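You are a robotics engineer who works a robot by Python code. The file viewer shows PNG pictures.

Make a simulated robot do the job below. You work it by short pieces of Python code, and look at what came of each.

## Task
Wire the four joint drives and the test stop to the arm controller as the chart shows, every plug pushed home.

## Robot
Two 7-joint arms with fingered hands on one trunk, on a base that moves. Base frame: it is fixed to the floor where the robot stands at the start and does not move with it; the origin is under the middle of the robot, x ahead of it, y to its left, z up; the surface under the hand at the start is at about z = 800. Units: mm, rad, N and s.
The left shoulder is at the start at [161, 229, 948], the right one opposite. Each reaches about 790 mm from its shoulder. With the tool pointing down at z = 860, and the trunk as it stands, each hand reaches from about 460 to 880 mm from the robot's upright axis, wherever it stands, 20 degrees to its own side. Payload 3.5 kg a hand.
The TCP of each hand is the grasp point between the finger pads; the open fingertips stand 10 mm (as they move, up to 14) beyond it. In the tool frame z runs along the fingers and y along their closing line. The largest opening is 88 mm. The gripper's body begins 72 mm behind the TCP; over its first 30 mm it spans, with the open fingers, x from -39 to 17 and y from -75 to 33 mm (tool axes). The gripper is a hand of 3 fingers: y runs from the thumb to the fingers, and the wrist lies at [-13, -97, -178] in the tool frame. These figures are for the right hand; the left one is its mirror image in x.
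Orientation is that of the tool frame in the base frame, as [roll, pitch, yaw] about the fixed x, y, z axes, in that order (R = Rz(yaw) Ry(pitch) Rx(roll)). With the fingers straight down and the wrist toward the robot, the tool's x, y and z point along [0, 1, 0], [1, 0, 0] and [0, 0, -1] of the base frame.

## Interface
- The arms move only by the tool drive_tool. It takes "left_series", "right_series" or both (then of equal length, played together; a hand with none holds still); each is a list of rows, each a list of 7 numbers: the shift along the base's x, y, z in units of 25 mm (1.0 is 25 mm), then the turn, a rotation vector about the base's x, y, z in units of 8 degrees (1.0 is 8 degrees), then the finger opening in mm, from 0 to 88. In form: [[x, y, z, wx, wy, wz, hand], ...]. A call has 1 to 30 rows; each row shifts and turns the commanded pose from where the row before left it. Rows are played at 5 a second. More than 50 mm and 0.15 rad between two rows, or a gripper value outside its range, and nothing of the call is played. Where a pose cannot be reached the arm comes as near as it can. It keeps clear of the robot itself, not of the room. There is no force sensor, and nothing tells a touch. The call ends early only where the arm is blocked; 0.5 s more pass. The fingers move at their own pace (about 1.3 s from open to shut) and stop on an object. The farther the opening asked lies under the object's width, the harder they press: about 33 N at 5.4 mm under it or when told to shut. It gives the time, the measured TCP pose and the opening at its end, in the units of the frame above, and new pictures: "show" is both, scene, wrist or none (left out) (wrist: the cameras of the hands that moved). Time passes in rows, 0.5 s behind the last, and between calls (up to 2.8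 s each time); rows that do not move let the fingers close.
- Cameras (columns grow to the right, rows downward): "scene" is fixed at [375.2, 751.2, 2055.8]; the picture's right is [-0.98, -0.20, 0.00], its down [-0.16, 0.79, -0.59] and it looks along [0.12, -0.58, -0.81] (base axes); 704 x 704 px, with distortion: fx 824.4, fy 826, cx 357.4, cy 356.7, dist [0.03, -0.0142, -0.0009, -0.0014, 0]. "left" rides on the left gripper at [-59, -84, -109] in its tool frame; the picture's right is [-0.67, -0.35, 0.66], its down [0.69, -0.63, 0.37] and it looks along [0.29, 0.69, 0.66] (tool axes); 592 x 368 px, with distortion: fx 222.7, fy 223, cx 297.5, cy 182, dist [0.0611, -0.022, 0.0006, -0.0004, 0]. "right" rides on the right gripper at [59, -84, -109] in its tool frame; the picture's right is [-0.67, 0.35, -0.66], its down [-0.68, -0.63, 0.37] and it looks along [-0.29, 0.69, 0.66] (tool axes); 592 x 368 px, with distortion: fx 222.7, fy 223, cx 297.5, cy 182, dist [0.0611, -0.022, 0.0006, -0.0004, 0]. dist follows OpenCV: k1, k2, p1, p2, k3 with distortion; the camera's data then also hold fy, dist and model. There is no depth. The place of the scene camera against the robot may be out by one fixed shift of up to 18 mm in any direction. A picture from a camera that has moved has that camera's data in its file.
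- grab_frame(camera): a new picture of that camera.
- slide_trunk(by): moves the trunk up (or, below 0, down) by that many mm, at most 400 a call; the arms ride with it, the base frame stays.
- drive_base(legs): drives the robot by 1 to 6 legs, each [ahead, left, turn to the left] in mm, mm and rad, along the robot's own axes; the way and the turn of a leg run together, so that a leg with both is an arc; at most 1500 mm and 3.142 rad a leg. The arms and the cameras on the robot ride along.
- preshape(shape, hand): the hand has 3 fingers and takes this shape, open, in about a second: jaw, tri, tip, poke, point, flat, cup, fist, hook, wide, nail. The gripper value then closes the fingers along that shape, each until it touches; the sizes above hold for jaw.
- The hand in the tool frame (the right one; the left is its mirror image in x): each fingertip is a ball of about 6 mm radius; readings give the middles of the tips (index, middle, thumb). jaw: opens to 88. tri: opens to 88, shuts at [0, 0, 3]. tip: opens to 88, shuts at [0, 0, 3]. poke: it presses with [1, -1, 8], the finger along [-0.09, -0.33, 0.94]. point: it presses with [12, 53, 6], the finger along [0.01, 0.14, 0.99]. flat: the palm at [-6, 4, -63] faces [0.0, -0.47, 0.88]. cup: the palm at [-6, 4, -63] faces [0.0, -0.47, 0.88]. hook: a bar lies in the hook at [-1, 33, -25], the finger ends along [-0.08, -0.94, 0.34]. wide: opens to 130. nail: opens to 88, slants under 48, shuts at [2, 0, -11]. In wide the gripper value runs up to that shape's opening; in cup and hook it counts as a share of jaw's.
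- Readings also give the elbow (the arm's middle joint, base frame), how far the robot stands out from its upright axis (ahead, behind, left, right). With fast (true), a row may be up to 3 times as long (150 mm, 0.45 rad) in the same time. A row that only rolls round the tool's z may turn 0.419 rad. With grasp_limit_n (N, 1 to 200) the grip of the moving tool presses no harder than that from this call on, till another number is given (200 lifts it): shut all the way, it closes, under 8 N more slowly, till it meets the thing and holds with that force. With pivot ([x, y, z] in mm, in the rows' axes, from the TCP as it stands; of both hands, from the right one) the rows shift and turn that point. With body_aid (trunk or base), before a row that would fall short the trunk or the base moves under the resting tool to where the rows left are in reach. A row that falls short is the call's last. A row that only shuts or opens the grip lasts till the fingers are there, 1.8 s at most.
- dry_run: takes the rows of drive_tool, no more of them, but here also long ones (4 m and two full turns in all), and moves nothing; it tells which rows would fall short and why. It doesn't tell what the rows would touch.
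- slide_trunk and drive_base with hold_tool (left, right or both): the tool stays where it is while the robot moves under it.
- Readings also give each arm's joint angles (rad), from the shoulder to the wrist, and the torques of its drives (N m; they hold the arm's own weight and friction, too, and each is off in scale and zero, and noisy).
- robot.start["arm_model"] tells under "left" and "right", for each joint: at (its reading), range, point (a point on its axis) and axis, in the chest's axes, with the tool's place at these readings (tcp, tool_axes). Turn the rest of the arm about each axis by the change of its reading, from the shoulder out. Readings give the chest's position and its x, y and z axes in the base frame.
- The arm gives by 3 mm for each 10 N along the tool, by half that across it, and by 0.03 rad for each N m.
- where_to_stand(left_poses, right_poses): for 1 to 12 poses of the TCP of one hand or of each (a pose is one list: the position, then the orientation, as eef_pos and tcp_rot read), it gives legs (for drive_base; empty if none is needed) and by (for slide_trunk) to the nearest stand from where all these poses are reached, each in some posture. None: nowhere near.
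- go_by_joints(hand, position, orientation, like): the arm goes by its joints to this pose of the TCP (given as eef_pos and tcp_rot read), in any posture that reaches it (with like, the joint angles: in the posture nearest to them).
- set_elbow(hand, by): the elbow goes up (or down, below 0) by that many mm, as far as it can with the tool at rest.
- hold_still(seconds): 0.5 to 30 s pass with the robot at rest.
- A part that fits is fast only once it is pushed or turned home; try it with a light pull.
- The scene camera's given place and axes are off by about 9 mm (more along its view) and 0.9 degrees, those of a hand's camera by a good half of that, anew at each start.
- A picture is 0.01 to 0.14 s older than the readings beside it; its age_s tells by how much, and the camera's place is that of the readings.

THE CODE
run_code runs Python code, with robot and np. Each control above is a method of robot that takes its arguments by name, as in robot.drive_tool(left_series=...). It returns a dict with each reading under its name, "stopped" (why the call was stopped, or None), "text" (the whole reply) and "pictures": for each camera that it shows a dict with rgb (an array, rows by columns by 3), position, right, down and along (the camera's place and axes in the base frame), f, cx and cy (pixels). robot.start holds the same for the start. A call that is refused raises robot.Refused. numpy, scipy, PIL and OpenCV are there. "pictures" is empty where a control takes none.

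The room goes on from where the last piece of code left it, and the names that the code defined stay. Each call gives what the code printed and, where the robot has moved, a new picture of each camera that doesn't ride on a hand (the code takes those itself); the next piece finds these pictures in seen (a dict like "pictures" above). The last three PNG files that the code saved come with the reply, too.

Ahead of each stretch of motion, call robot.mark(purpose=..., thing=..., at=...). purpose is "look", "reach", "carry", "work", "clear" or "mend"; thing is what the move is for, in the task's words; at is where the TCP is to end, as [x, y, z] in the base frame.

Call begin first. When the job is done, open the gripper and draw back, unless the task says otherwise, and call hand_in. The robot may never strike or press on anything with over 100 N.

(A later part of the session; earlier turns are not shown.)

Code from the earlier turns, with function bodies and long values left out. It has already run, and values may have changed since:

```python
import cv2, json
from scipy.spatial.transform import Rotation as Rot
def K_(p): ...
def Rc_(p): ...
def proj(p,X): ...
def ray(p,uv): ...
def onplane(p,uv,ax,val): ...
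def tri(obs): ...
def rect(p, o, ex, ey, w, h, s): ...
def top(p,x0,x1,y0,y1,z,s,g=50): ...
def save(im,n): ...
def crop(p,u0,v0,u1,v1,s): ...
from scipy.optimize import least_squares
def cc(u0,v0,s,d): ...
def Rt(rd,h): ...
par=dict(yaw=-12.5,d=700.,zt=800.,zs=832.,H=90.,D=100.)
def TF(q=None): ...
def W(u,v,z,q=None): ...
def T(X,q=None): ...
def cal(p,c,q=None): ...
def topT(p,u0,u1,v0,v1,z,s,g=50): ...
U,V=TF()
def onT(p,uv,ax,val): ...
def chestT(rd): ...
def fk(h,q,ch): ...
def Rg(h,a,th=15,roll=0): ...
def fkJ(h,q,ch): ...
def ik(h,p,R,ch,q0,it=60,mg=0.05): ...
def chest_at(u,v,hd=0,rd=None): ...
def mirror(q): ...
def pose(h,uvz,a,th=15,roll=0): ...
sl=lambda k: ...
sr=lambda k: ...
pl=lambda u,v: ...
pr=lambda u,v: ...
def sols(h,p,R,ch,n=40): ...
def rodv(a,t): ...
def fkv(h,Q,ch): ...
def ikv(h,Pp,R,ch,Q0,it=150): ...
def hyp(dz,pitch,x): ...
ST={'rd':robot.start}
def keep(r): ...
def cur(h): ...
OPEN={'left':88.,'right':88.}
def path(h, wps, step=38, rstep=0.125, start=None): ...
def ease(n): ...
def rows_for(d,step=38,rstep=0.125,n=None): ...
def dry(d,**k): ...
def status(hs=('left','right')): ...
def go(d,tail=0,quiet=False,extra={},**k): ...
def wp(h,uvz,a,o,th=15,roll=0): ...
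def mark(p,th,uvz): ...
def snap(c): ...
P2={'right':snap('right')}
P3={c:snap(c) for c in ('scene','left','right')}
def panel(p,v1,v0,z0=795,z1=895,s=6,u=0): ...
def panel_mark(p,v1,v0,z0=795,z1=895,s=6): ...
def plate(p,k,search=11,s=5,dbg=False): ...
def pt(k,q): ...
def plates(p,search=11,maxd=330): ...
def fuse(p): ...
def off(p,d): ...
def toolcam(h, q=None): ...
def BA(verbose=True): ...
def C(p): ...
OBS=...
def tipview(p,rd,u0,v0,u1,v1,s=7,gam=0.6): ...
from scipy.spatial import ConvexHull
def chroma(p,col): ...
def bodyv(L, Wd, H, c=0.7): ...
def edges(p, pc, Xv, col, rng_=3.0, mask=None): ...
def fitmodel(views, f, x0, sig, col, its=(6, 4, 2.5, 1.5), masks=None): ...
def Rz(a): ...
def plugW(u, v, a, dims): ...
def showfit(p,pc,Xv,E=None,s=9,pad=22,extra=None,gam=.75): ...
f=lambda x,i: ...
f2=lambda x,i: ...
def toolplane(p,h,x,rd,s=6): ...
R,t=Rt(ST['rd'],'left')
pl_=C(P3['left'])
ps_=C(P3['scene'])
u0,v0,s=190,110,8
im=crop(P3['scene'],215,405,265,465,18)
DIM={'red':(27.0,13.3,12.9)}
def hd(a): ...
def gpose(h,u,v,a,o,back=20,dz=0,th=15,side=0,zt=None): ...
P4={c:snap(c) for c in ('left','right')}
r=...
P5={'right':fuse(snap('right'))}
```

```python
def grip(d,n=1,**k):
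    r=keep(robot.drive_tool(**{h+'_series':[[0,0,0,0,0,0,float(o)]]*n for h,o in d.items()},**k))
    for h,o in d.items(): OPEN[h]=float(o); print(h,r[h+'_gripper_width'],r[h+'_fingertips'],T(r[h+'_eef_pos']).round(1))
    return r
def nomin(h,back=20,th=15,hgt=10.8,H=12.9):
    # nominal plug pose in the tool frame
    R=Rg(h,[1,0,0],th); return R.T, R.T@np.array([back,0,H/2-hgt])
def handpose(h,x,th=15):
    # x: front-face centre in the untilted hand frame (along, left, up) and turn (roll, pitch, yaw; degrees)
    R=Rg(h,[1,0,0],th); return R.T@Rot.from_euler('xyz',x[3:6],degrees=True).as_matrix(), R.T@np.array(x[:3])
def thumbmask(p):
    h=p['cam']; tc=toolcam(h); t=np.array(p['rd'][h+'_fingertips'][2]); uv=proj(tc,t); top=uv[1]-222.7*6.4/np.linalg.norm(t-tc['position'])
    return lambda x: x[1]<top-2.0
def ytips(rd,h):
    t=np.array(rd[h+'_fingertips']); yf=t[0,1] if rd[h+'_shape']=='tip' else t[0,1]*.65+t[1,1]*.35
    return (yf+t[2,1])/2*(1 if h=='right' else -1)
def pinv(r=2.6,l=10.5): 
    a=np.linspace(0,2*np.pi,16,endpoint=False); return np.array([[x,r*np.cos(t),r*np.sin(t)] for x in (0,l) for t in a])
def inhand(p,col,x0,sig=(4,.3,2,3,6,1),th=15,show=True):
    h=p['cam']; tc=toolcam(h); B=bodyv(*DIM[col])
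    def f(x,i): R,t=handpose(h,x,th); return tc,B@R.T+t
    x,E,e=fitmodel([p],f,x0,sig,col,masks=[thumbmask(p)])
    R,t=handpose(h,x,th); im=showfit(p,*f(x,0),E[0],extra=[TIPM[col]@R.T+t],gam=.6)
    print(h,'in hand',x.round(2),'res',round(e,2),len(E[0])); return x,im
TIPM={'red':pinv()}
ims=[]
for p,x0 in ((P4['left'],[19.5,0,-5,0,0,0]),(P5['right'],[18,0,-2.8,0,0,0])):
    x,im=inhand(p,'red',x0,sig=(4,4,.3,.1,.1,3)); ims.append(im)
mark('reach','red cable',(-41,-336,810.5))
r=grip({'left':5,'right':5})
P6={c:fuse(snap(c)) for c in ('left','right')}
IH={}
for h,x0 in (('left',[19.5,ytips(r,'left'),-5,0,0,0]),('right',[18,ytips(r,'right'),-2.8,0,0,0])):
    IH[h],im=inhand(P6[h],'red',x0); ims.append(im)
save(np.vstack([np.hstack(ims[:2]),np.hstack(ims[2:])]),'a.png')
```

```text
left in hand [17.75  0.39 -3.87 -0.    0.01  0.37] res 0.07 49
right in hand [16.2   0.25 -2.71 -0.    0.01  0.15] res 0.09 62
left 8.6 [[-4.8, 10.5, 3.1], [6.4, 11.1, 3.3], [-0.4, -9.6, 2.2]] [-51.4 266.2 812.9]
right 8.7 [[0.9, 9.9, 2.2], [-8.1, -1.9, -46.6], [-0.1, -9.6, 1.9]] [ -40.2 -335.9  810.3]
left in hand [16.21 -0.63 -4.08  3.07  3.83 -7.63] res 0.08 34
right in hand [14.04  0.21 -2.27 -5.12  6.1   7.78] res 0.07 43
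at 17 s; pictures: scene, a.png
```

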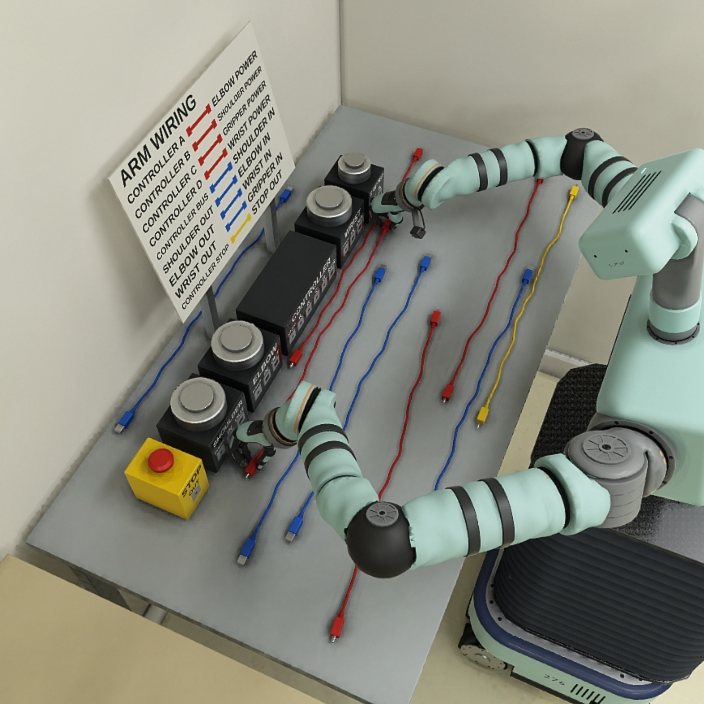

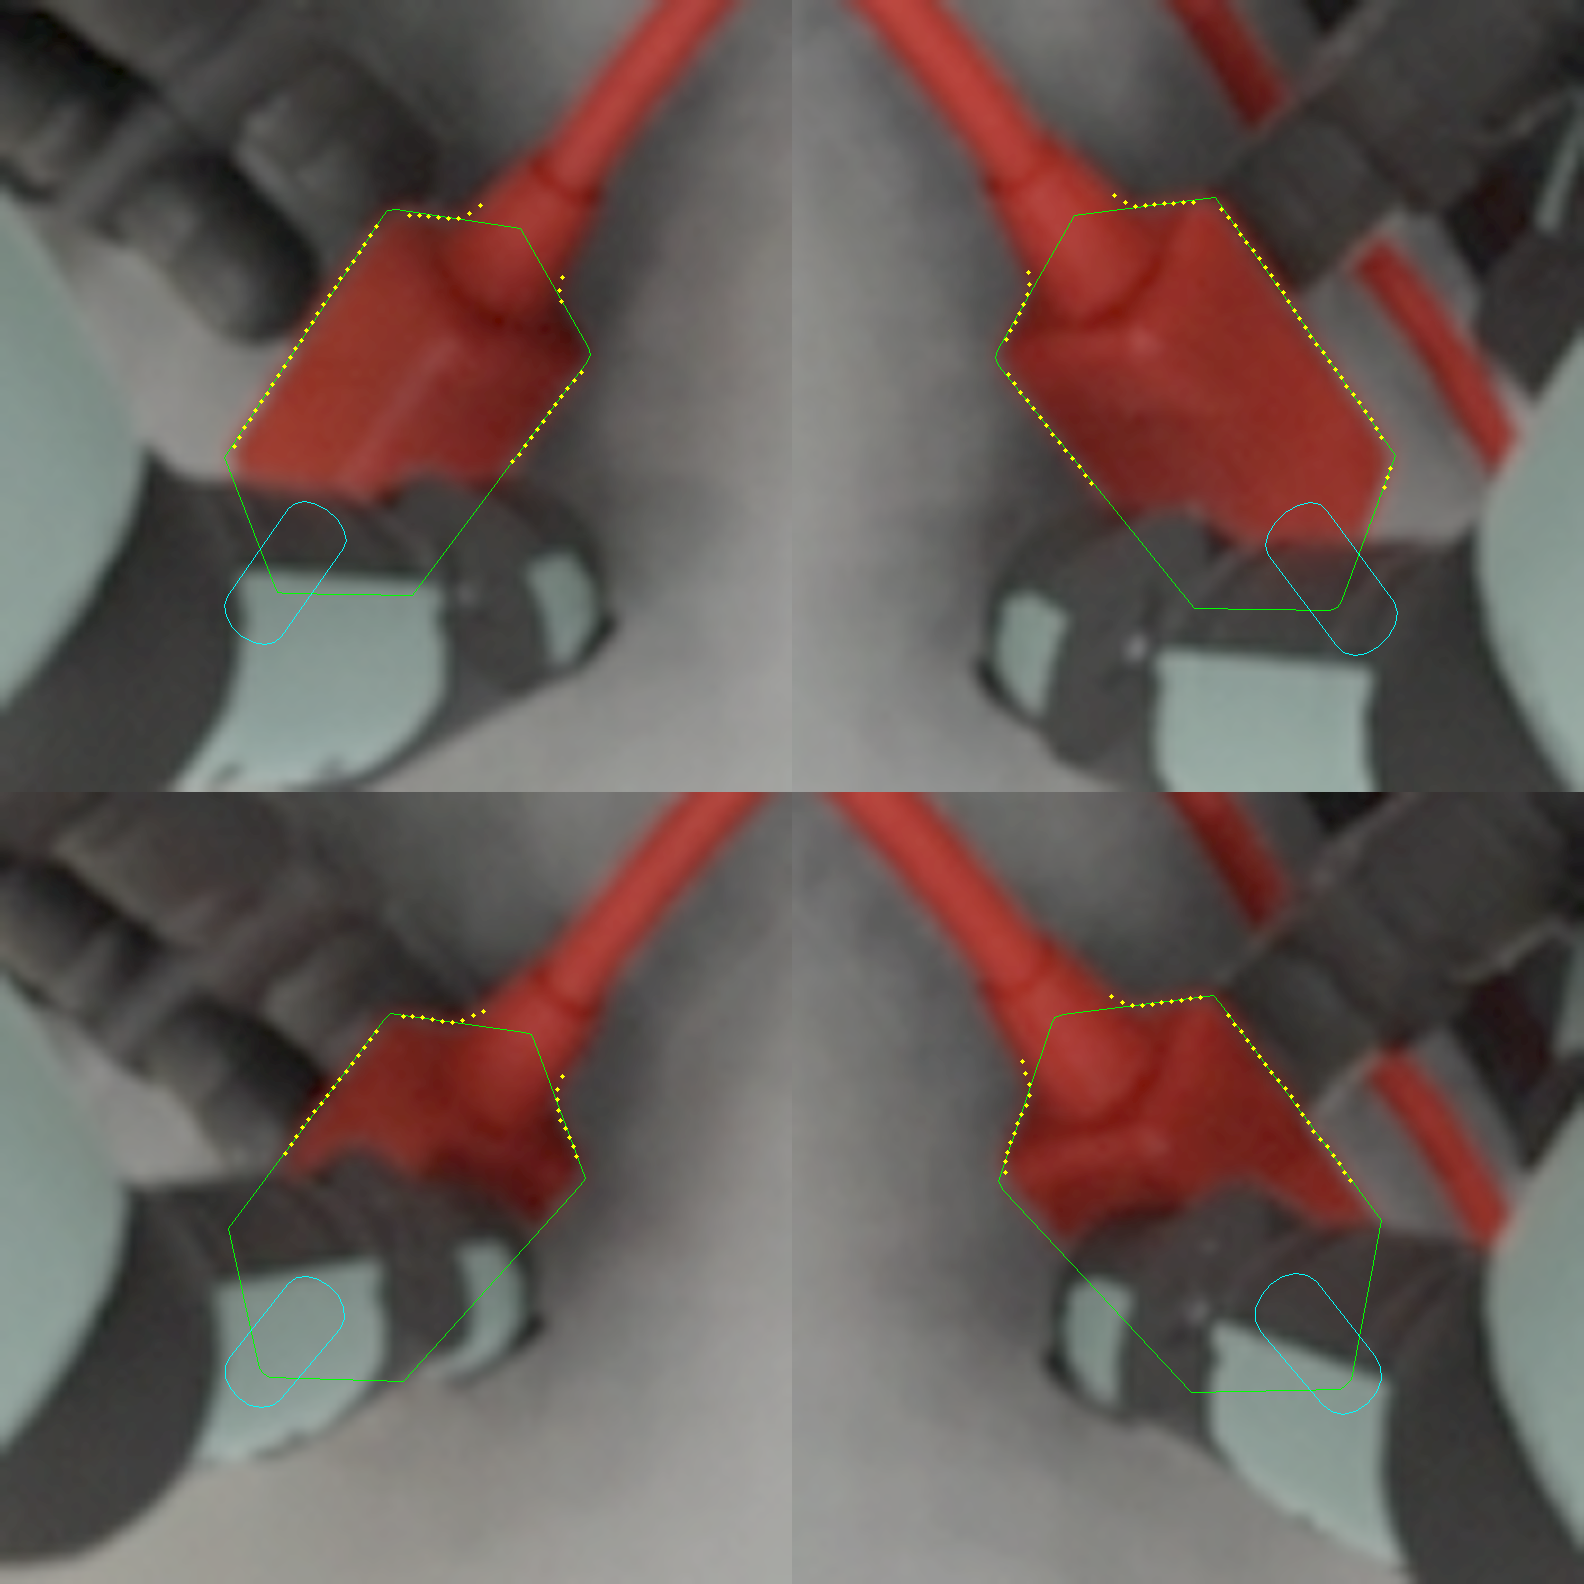

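```python
def cone(x0,x1,r0,r1,n=20):
    a=np.linspace(0,2*np.pi,n,endpoint=False); return np.array([[x,r*np.cos(t),r*np.sin(t)] for x,r in ((x0,r0),(x1,r1)) for t in a])
def parts(d): L,Wd,H,rl,r0,r1=d; return [bodyv(L,Wd,H),cone(-L,-L-rl,r0,r1)]
def edges2(p,pc,PV,col,rng_=3.,mask=None,block=()):
    out=[]; n0=0; hulls=[]
    for X in list(PV)+list(block):
        uv=proj(pc,X); hulls.append(uv[ConvexHull(uv).vertices].astype(np.float32))
    for k,X in enumerate(PV):
        def m(x):
            if mask is not None and not mask(x): return False
            return all(cv2.pointPolygonTest(hl,(float(x[0]),float(x[1])),True)<-1.5 for j,hl in enumerate(hulls) if j!=k)
        out+=[(i+n0,j+n0,t,n,y) for i,j,t,n,y in edges(p,pc,X,col,rng_,m)]; n0+=len(X)
    return out
EB={'left':0.,'right':0.,'scene':0.}
def fit2(views,f,x0,sig,col,its=(5,3,2,1.5),masks=None,bias=None,extra=None,xs=None):
    x0=np.array(x0,float); x=x0.copy() if xs is None else np.array(xs,float); sig=np.array(sig,float)
    for rg in its:
        E=[edges2(p,*f(x,i)[:2],col,rg,masks[i] if masks else None,f(x,i)[2]) for i,p in enumerate(views)]
        cs=.5 if rg<4 else 1.2
        def res(x,raw=False):
            r=[]
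            for i,e in enumerate(E):
                if not e: continue
                pc,PV=f(x,i)[:2]; uv=proj(pc,np.vstack(PV)); b=bias(x,i) if bias else EB[views[i]['cam']]
                A=np.array([k[0] for k in e]);B=np.array([k[1] for k in e]);t=np.array([k[2] for k in e])[:,None];n=np.array([k[3] for k in e]);y=np.array([k[4] for k in e])
                r.append(((uv[A]*(1-t)+uv[B]*t-y)*n).sum(1)+b)
            r=np.concatenate(r) if r else np.zeros(0)
            if raw: return r
            return np.r_[np.sign(r)*np.sqrt(np.log1p((r/cs)**2))*cs/.45,(x-x0)/sig,extra(x) if extra else []]
        s=least_squares(res,x); x=s.x
    cov=np.linalg.inv(s.jac.T@s.jac)
    return x,E,np.sqrt(np.mean(res(x,True)**2)),np.sqrt(np.diag(cov))
def place(PV,R,t): return [X@R.T+t for X in PV]
def cabv(d): return cone(-d[0]-d[3],-d[0]-d[3]-10,2.4,2.4)
def show2(p,pc,PV,block,E=None,s=8,pad=26,gam=.6,cen=None):
    c=proj(pc,np.vstack(PV[:1])).mean(0) if cen is None else np.array(cen); u0,v0=np.maximum((c-pad-22).astype(int),0); u1,v1=u0+2*pad+44,v0+2*pad+44
    im=np.zeros(((v1-v0)*s,(u1-u0)*s,3),np.uint8); x=crop(p,u0,v0,u1,v1,s); im[:x.shape[0],:x.shape[1]]=(255*(x/255.)**gam).astype(np.uint8)
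    tr=lambda a:np.round((np.array(a)-[u0,v0]+.5)*s-.5).astype(np.int32)
    for X,cl in [(X,(0,255,0)) for X in PV]+[(X,(0,255,255)) for X in block]:
        w=proj(pc,X); cv2.polylines(im,[tr(w[ConvexHull(w).vertices])],True,cl,1)
    for e in E or []: cv2.circle(im,tuple(map(int,tr(e[4]))),2,(255,255,0),-1)
    return im
vw=[P2['right'],P3['right'],P4['right'],P5['right'],P3['left'],P4['left']]
def f(x,i):
    u,v,a=x[:3] if i<4 else x[3:6]; d=x[6:12]; R=Rz(a+par['yaw']); t=W(u,v,par['zt']+d[2]/2+x[14+(i>=4)])
    return C(vw[i]),place(parts(d),R,t),place([cabv(d),pinv()],R,t)
mk=[None,None,None,thumbmask(vw[3]),None,thumbmask(vw[5])]
x,E,e,sd=fit2(vw,f,[-40,-354,-89,-51.5,285.5,91,27,13,13,11,4.3,3.2,0,0,0,0],[5,5,5,5,5,5,3,3,3,3,1,1,.5,.5,.7,.7],'red',masks=mk,bias=lambda x,i:x[12+(i>=4)]); print(x,e,sd)
save(np.vstack([np.hstack([show2(vw[i],*f(x,i),E[i],s=5) for i in r]) for r in ((0,1,2),(3,4,5))]),'a.png'); xr=x
```

```text
[ -38.79 -354.89  -88.93  -50.04  286.74   91.22   27.34   13.68   13.52   10.51    4.48    2.86   -0.26   -0.24   -1.95   -2.45] 0.12717406369705248 [0.16 0.19 0.16 0.22 0.23 0.24 0.2  0.21 0.19 2.73 0.17 0.43 0.14 0.15 0.24 0.3 ]
at 17 s; pictures: a.png
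```

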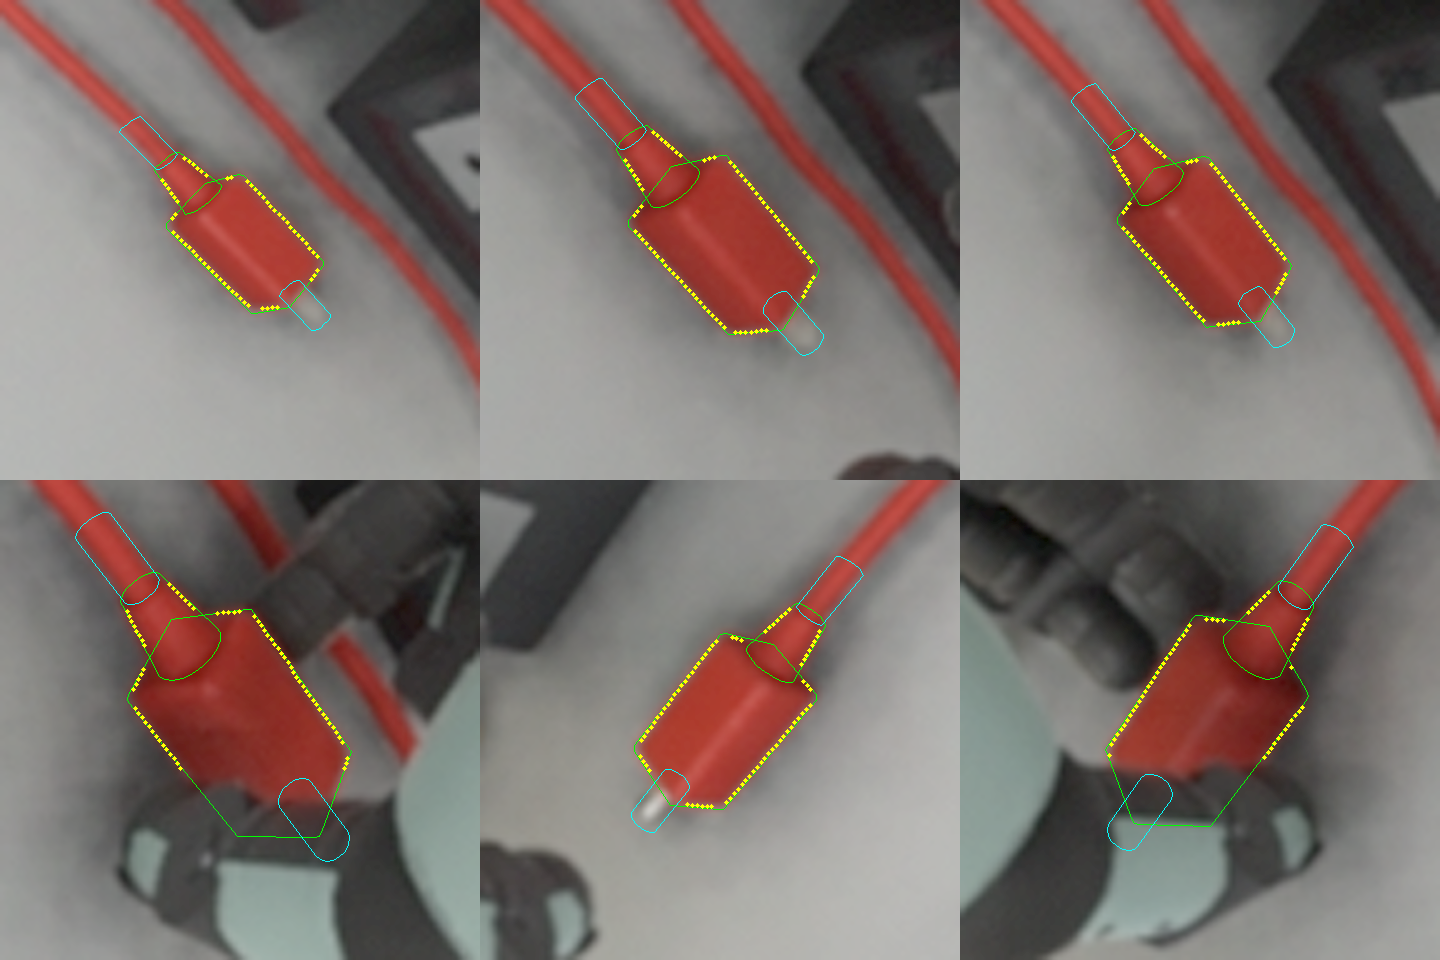

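```python
ZT=799.3; DIM['red']=(27.3,13.6,13.5,10.5,4.48,2.86); EB['left']=EB['right']=-0.25
TIPM={'red':pinv(2.4,10.)}
def inhand(p,col,x0,sig=(4,.3,2,2,5,1),th=15,xs=None):
    h=p['cam']; tc=toolcam(h); d=DIM[col]
    def f(x,i): R,t=handpose(h,x,th); return tc,place(parts(d),R,t),place([cabv(d),TIPM[col]],R,t)
    x,E,e,sd=fit2([p],f,x0,sig,col,masks=[thumbmask(p)],xs=xs)
    print(h,'in hand',x.round(2),'sd',sd.round(2),'res',round(e,2),len(E[0])); return x,show2(p,*f(x,0),E[0])
ims=[]
for p,x0 in ((P4['left'],[20,0,-7,0,0,0]),(P5['right'],[19,0,-4.3,0,0,0])):
    x,im=inhand(p,'red',x0,sig=(4,4,.2,.1,.1,3)); ims.append(im)
for h,x0 in (('left',[20,ytips(r,'left'),-7,0,0,0]),('right',[19,ytips(r,'right'),-4.3,0,0,0])):
    print(x0); IH[h],im=inhand(P6[h],'red',x0); ims.append(im)
save(np.vstack([np.hstack(ims[:2]),np.hstack(ims[2:])]),'a.png')
U,V=TF()
plan={'left':[wp('left',(-60,262,850),V,5),wp('left',(-170,215,940),hd(50),5),wp('left',(-215,165,905),hd(10),5),wp('left',(-150,152,862),U,5),wp('left',(-75,151,848),U,5)],
     'right':[wp('right',(-55,-325,850),-V,5),wp('right',(-170,-190,940),hd(-50),5),wp('right',(-215,-45,905),hd(-10),5),wp('right',(-150,-19,862),U,5),wp('right',(-75,-18,845),U,5)]}
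dry(plan,step=28)
```

```text
left in hand [20.42 -2.63 -6.81  0.    0.01 -0.21] sd [0.23 0.25 0.19 0.1  0.1  0.38] res 0.2 57
right in hand [17.84  1.54 -4.26 -0.   -0.   -0.01] sd [0.18 0.21 0.17 0.1  0.1  0.31] res 0.12 70
[20, np.float64(-0.5550000000000006), -7, 0, 0, 0]
left in hand [19.36 -0.69 -4.24  1.23 -3.46  0.07] sd [0.37 0.29 0.36 1.74 1.27 0.92] res 0.14 40
[19, np.float64(0.15000000000000036), -4.3, 0, 0, 0]
right in hand [17.58  0.33 -2.46 -1.99 -2.32 -0.14] sd [0.37 0.28 0.32 1.62 1.2  0.87] res 0.16 50
22 rows: every row is in reach
left fingertips at the last pose, as now bent (base frame): [[618.0, -5.0, 843.0], [629.0, -9.0, 846.0], [627.0, 13.0, 845.0]]
right fingertips at the last pose, as now bent (base frame): [[587.0, -151.0, 843.0], [580.0, -163.0, 892.0], [583.0, -170.0, 844.0]]
at 17 s; pictures: scene, a.png
```

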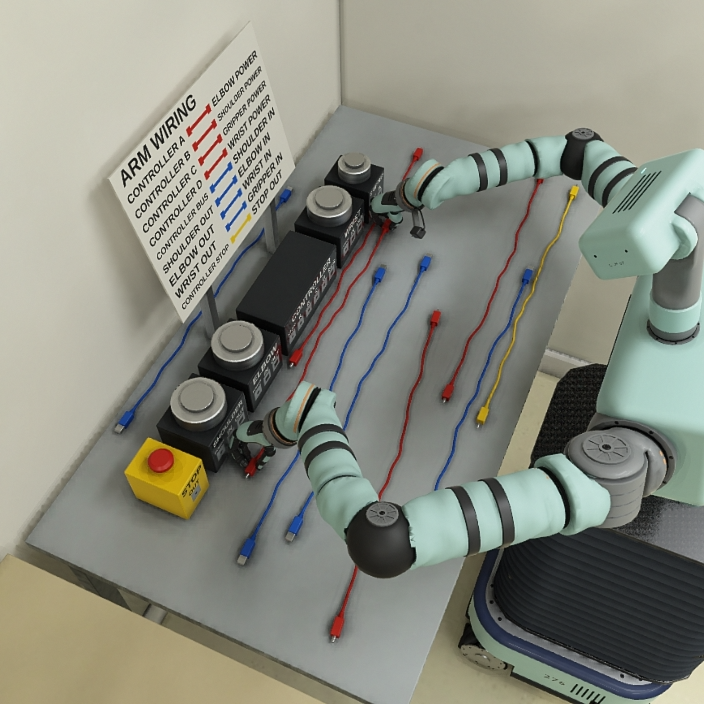

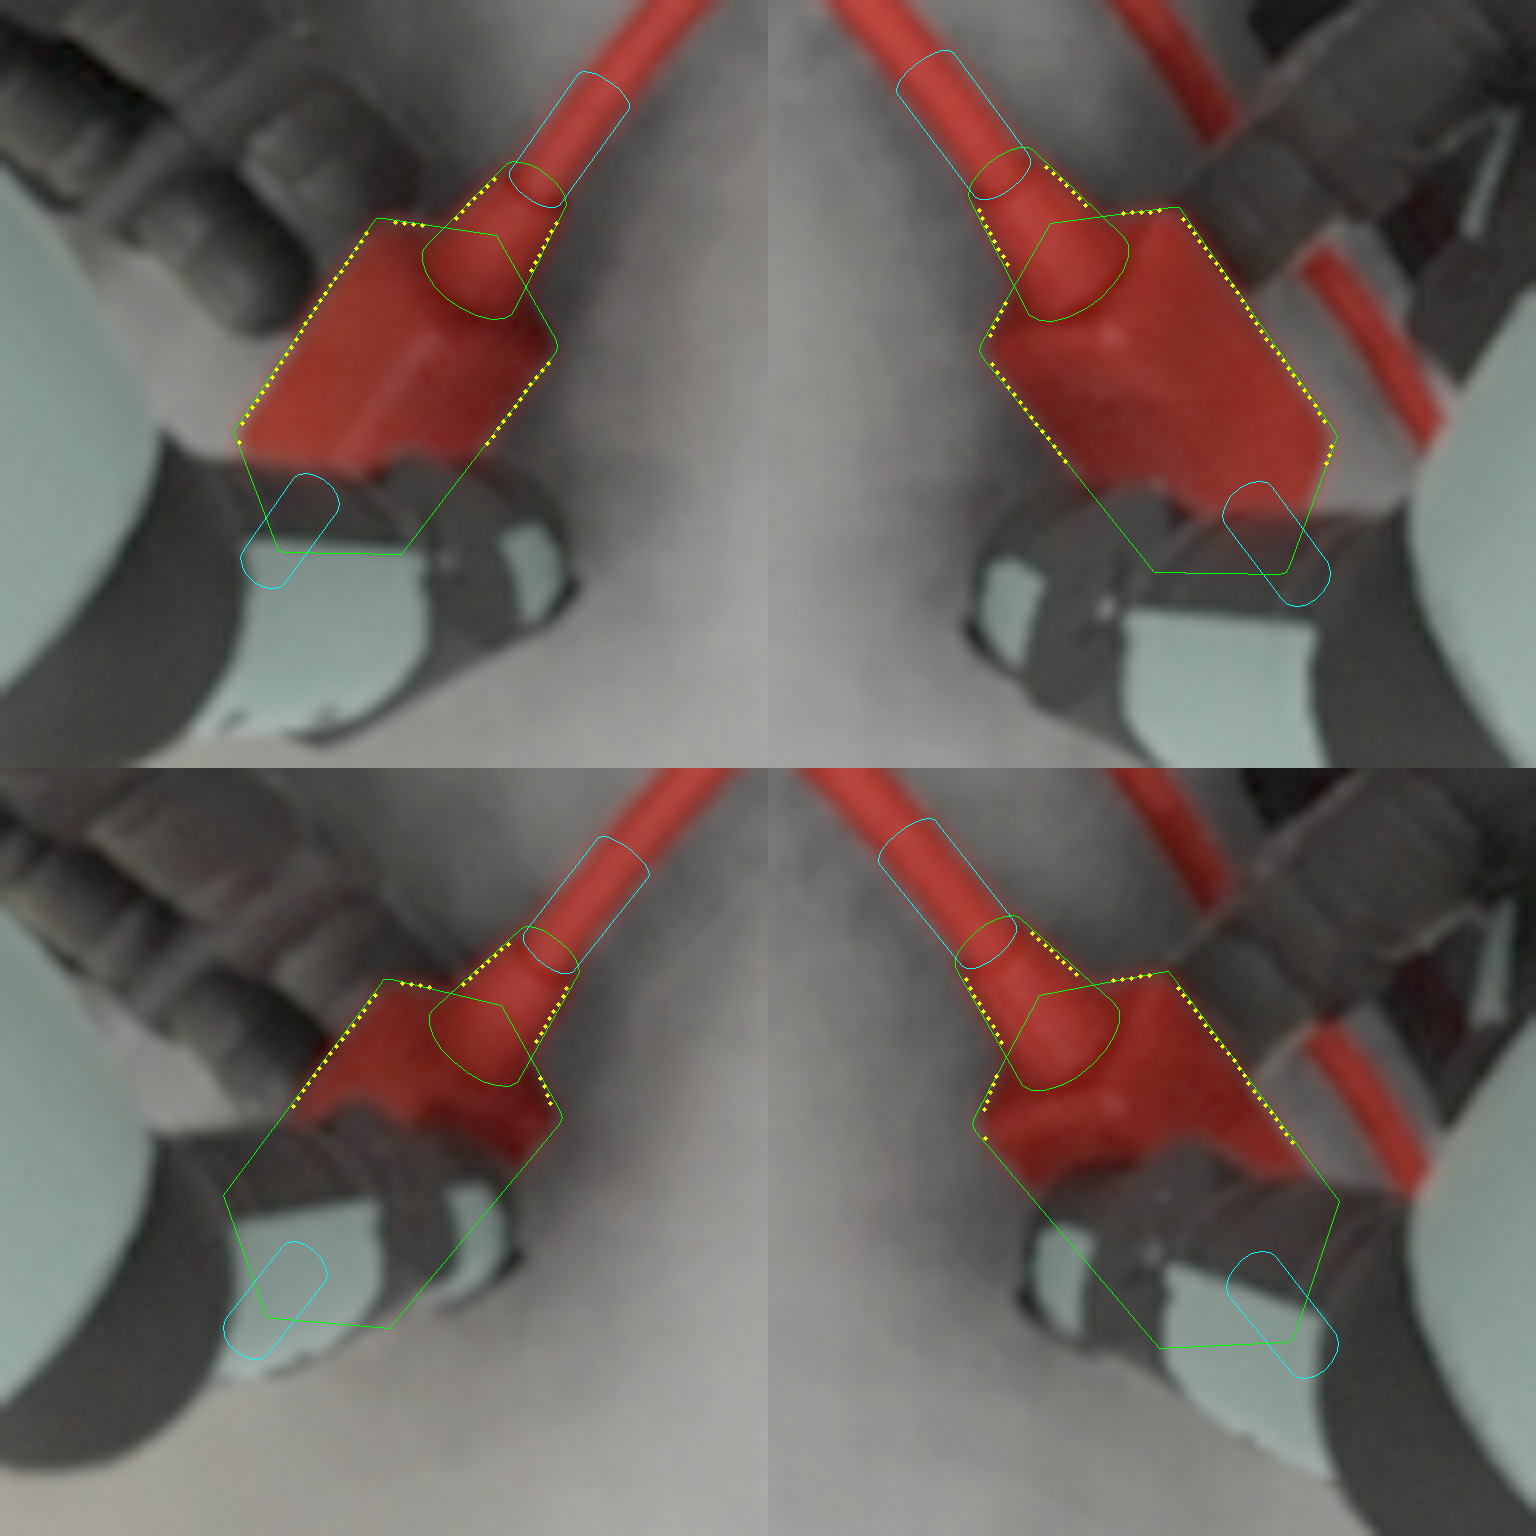

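```python
plan={'left':[wp('left',(-58,264,850),V,5),wp('left',(-140,290,935),hd(70),5),wp('left',(-225,315,935),hd(45),5),wp('left',(-190,190,895),hd(10),5),wp('left',(-130,155,862),U,5),wp('left',(-70,151,845),U,5)],
     'right':[wp('right',(-55,-328,850),-V,5),wp('right',(-140,-265,935),hd(-70),5),wp('right',(-225,-195,935),hd(-45),5),wp('right',(-190,-60,895),hd(-10),5),wp('right',(-130,-22,862),U,5),wp('right',(-70,-18,842),U,5)]}
dry(plan,step=28)
rw=rows_for(plan,step=28)
ok='every row' in robot.dry_run(**{h+'_series':x.tolist() for h,x in rw.items()})['text']
def look(cams=('left','right'),sv=True):
    d={c:fuse(snap(c)) for c in cams}
    if sv:
        for c in cams:
            if c!='scene': save(crop(d[c],0,0,592,368,2.5),c+'.png')
    return d
if ok:
    mark('carry','red cable',(-70,151,845))
    r=go(plan,step=28); P7=look()
```

```text
23 rows: every row is in reach
left fingertips at the last pose, as now bent (base frame): [[623.0, -6.0, 840.0], [634.0, -10.0, 843.0], [632.0, 12.0, 842.0]]
right fingertips at the last pose, as now bent (base frame): [[591.0, -153.0, 840.0], [584.0, -164.0, 889.0], [587.0, -171.0, 841.0]]
left T [-70.8 151.2 843.8] open 2.4 elbow [-339.  406. 1079.] q [ 1.56  1.13 -1.4   1.5   2.35 -0.93 -0.95]
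right T [-69.3 -21.3 844.1] open 8.9 elbow [-298. -331.  983.] q [ 1.37  0.6  -0.88  1.38  1.77 -1.28 -0.4 ]
  err left [-0.8  0.2 -1.2] [-0.2  0.1 -0.3]
  err right [ 0.7 -3.3  2.1] [0.1 0.1 0. ]
at 23 s; pictures: scene, left.png, right.png
```

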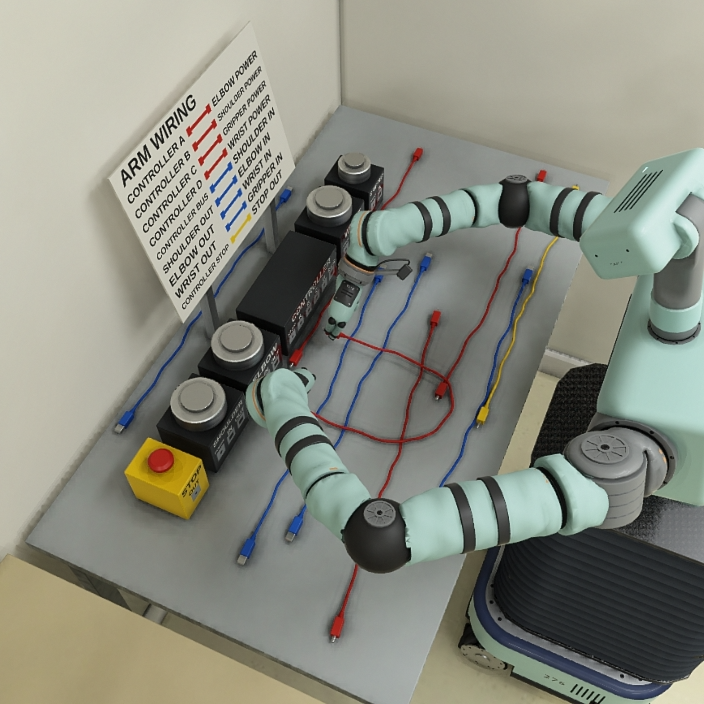

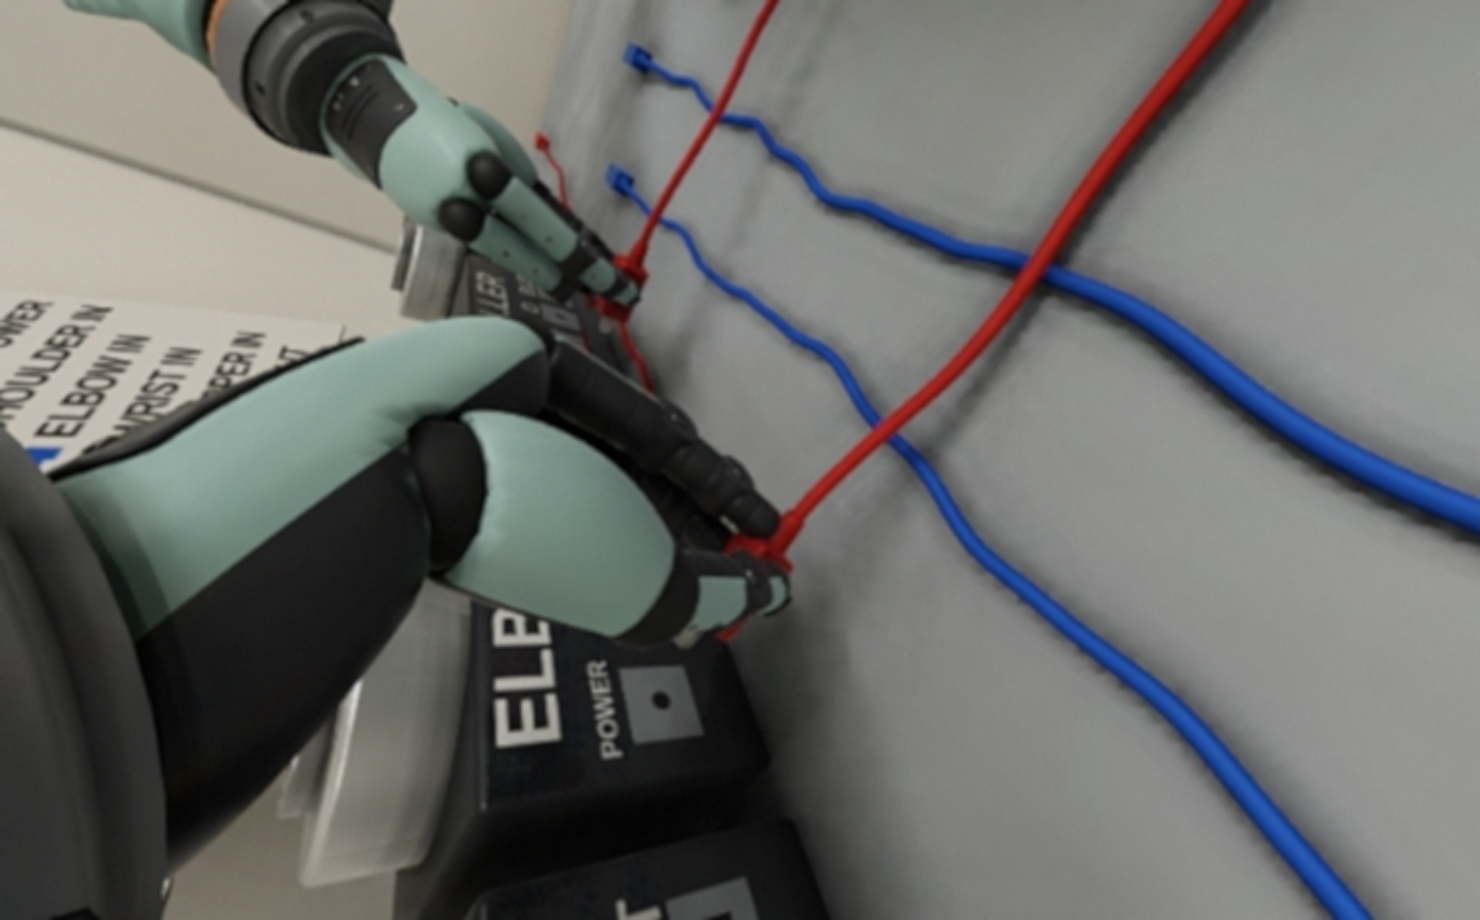

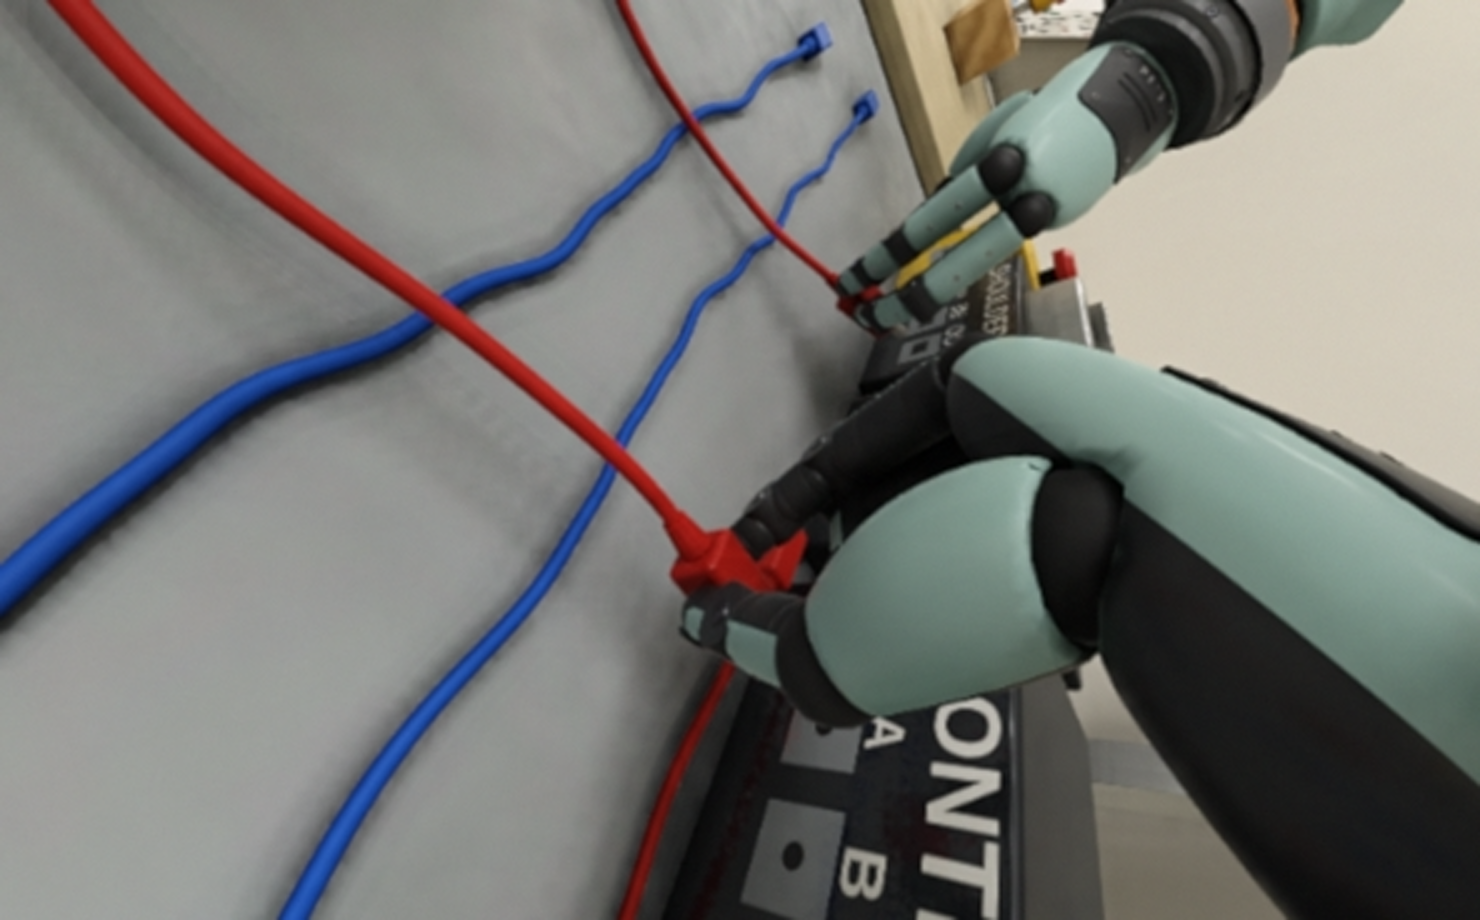

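```python
print(r['left_fingertips'],r['right_fingertips'])
def zoom(p,u,v,w=45,s=9,gam=.55):
    u0,v0=max(int(u-w),0),max(int(v-w),0); im=np.zeros((2*w*s,2*w*s,3),np.uint8); x=crop(p,u0,v0,u0+2*w,v0+2*w,s); im[:x.shape[0],:x.shape[1]]=(255*(x/255.)**gam).astype(np.uint8); return im
save(np.vstack([np.hstack([zoom(P7['left'],295,232),zoom(P7['right'],345,122,30,13)[:,:].copy() if False else cv2.resize(zoom(P7['right'],345,122,30,13),(810,810))]),np.hstack([zoom(P7['right'],295,232),cv2.resize(zoom(P7['left'],247,115,30,13),(810,810))])]),'a.png')
```

```text
[[-5.5, 7.3, 4.5], [10.6, 10.2, 2.9], [1.8, -9.9, 2.3]] [[0.9, 9.9, 2.2], [-7.4, -1.5, -48.7], [0.9, -10.3, 0.9]]
at 23 s; pictures: a.png
```

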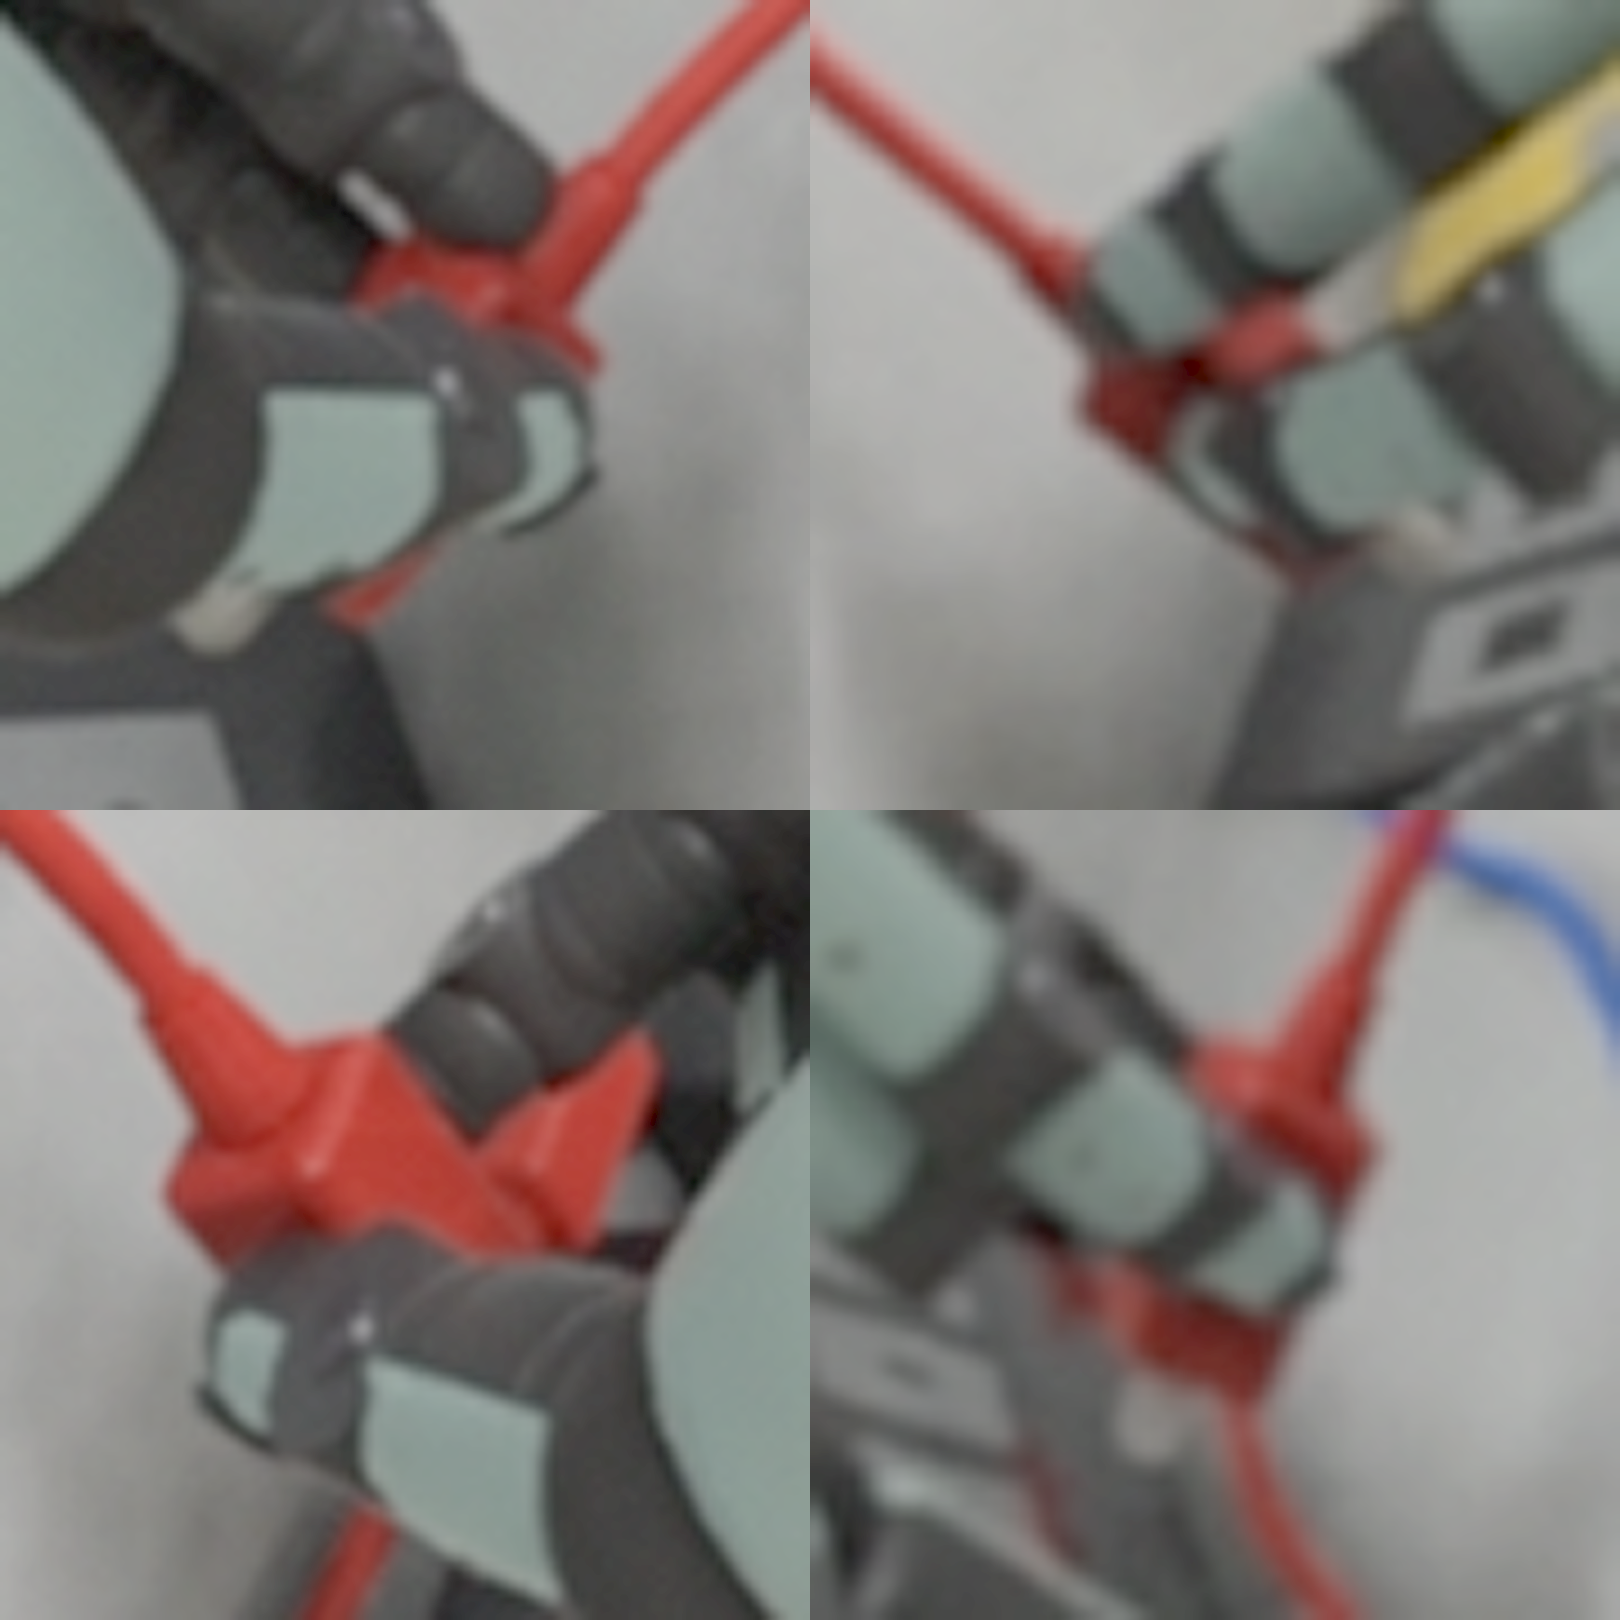

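```python
for p in P7.values():
    ob=plates(p,5); print(p['cam'],sorted({k.split('#')[0] for k in ob}))
    if ob: OBS.append((p,p['cam'],ob,0.25))
BA(False); print([p.get('d') for p in P7.values()])
def truetool(p):
    pc=C(p); tc=toolcam(p['cam']); R=Rc_(pc).T@Rc_(tc); return R,pc['position']-R@tc['position']
def keypts(col):
    L,Wd,H,rl=DIM[col][:4]; k={'tip':[TIPM[col][:,0].max(),0,0],'rel':[-L-rl,0,0]}
    for a,x in (('f',-.3),('r',-L+.3)):
        for b,z in (('t',H/2-.3),('b',-H/2+.3)):
            for c,y in (('l',Wd/2-.3),('r',-Wd/2+.3)): k[a+b+c]=[x,y,z]
    return k
def held(h,PP,col,x0,sig=(6,3,3,10,10,10),kp=None,th=15,its=(2.5,2,1.5),cross=True,ksig=1.):
    own=PP[h]; views=[own]+([PP['right' if h=='left' else 'left']] if cross else []); Rt_,tt=truetool(own); d=DIM[col]; K=keypts(col); kp=kp or [{},{}]
    def wpose(x): R,t=handpose(h,x,th); return Rt_@R,Rt_@t+tt
    def cam(x,i): return C(own) if i==0 else off(C(views[1]),np.r_[x[6:9],0,0,0])
    def f(x,i): R,t=wpose(x); return cam(x,i),place(parts(d),R,t),place([cabv(d),TIPM[col]],R,t)
    def ex(x):
        R,t=wpose(x); return np.array([e for i in range(len(views)) for k,uv in kp[i].items() for e in (proj(cam(x,i),R@np.array(K[k])+t)-uv)/ksig])
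    x0=np.r_[x0[:6],0,0,0]; sig=np.r_[sig,.5,.5,.5]; xs=x0
    if any(kp): xs=least_squares(lambda x:np.r_[ex(x),(x-x0)/sig],x0).x; print(' keypoint fit',xs.round(1),ex(xs).round(1))
    x,E,e,sd=fit2(views,f,x0,sig,col,its=its,extra=ex,xs=xs)
    R,t=wpose(x); tip=R@np.array(K['tip'])+t; ang=Rot.from_matrix(Rz(-par['yaw'])@R).as_euler('xyz',degrees=True)
    print(h,'held',x.round(2),'sd',sd[:6].round(2),'res',round(e,2),[len(k) for k in E],'| tip',T(tip).round(2),'roll,pitch,yaw',ang.round(1))
    im=np.hstack([show2(views[0],*f(x,0),E[0])]+([show2(views[1],*f(x,1),E[1],s=12,pad=10)] if cross else []))
    return x[:6],im
kl=[cc(250,187,9,dict(tip=(215,622),rel=(605,185),fbl=(365,628),rbl=(603,358))),cc(315,92,13.5,dict(rel=(230,265),tip=(625,555),rbr=(268,410),fbr=(490,592)))]
kr=[cc(250,187,9,dict(rel=(175,185),rtr=(310,358),rbr=(165,385),rtl=(380,228))),cc(217,85,13.5,dict(tip=(340,625),rel=(540,180),fbl=(445,595),rbl=(568,340)))]
IH['left'],a=held('left',P7,'red',[27,0,-5,0,0,0],kp=kl)
IH['right'],b=held('right',P7,'red',[18,0.2,-3,0,0,0],kp=kr)
save(np.vstack([a,b]),'a.png')
```

```text
left ['EP']
right []
{'yaw': -13.59, 'd': 681.59, 'zt': 801.22, 'zs': 835.09, 'H': 87.2, 'D': 97.16, 'v_STOP': 361.91, 'v_SP': 280.95, 'v_SI': 246.69, 'v_SO': 212.42, 'v_EP': 150.8, 'v_EI': 116.53, 'v_EO': 82.26, 'v_CS': 16.4, 'v_A': -17.87, 'v_B': -52.14, 'v_C': -86.4, 'v_D': -120.67, 'v_BUS': -154.94, 'v_WP': -219.9, 'v_WI': -254.17, 'v_WO': -288.44, 'v_GP': -357.84, 'v_GI': -392.1, 'st_l': 395.78, 'st_r': 327.07, 'sh_l': 303.3, 'sh_r': 189.17, 'el_l': 173.1, 'el_r': 59.52, 'co_l': 39.28, 'co_r': -177.48, 'wr_l': -197.26, 'wr_r': -311.63, 'gr_l': -334.9, 'gr_r': -415.69, 'scene0': -4.35, 'scene1': 1.21, 'scene2': 25.2, 'scene3': 0.02, 'scene4': 0.57, 'scene5': 0.9, 'left0': 3.83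, 'left1': 2.6, 'left2': 2.26, 'left3': -0.22, 'left4': 0.06, 'left5': 0.2, 'right0': 0.62, 'right1': -3.08, 'right2': 11.74, 'right3': -0.17, 'right4': 0.07, 'right5': 0.01, 'hp': 12.21, 'pitch': 34.27}
[array([-0.06, -0.  ,  0.11, -0.  ,  0.  , -0.  ]), None]
 keypoint fit [ 26.5   1.4  -0.2  -0.5 -21.4  11.9  -0.1  -0.2  -0.3] [-2.   1.6  0.5 -1.1  0.9 -0.8  0.2  0.5 -0.2 -1.4 -0.   1.5 -0.7  0.5 -0.6  0.3]
left held [ 25.93   2.21   0.02   5.58 -22.22  12.66  -0.42   0.04  -0.46] sd [0.36 0.33 0.38 4.42 0.7  0.7 ] res 0.55 [40, 12] | tip [-36.75 156.1  847.45] roll,pitch,yaw [  5.4 -22.1  12.5]
 keypoint fit [18.3 -0.5 -4.6 -5.5 -0.4 -3.8  0.4 -0.   0.3] [ 0.9 -0.4 -0.   0.3 -1.6  0.3 -0.3 -0.7 -1.4  1.  -0.7 -0.6  0.1  0.6 -0.1  0.5]
right held [18.3   1.75 -4.03 -2.5  -1.27  0.52  0.44 -0.1   0.55] sd [0.24 0.37 0.35 1.56 0.44 0.55] res 0.39 [45, 29] | tip [-41.46 -20.13 840.63] roll,pitch,yaw [-2.4 -1.1  0.5]
at 23 s; pictures: a.png
```

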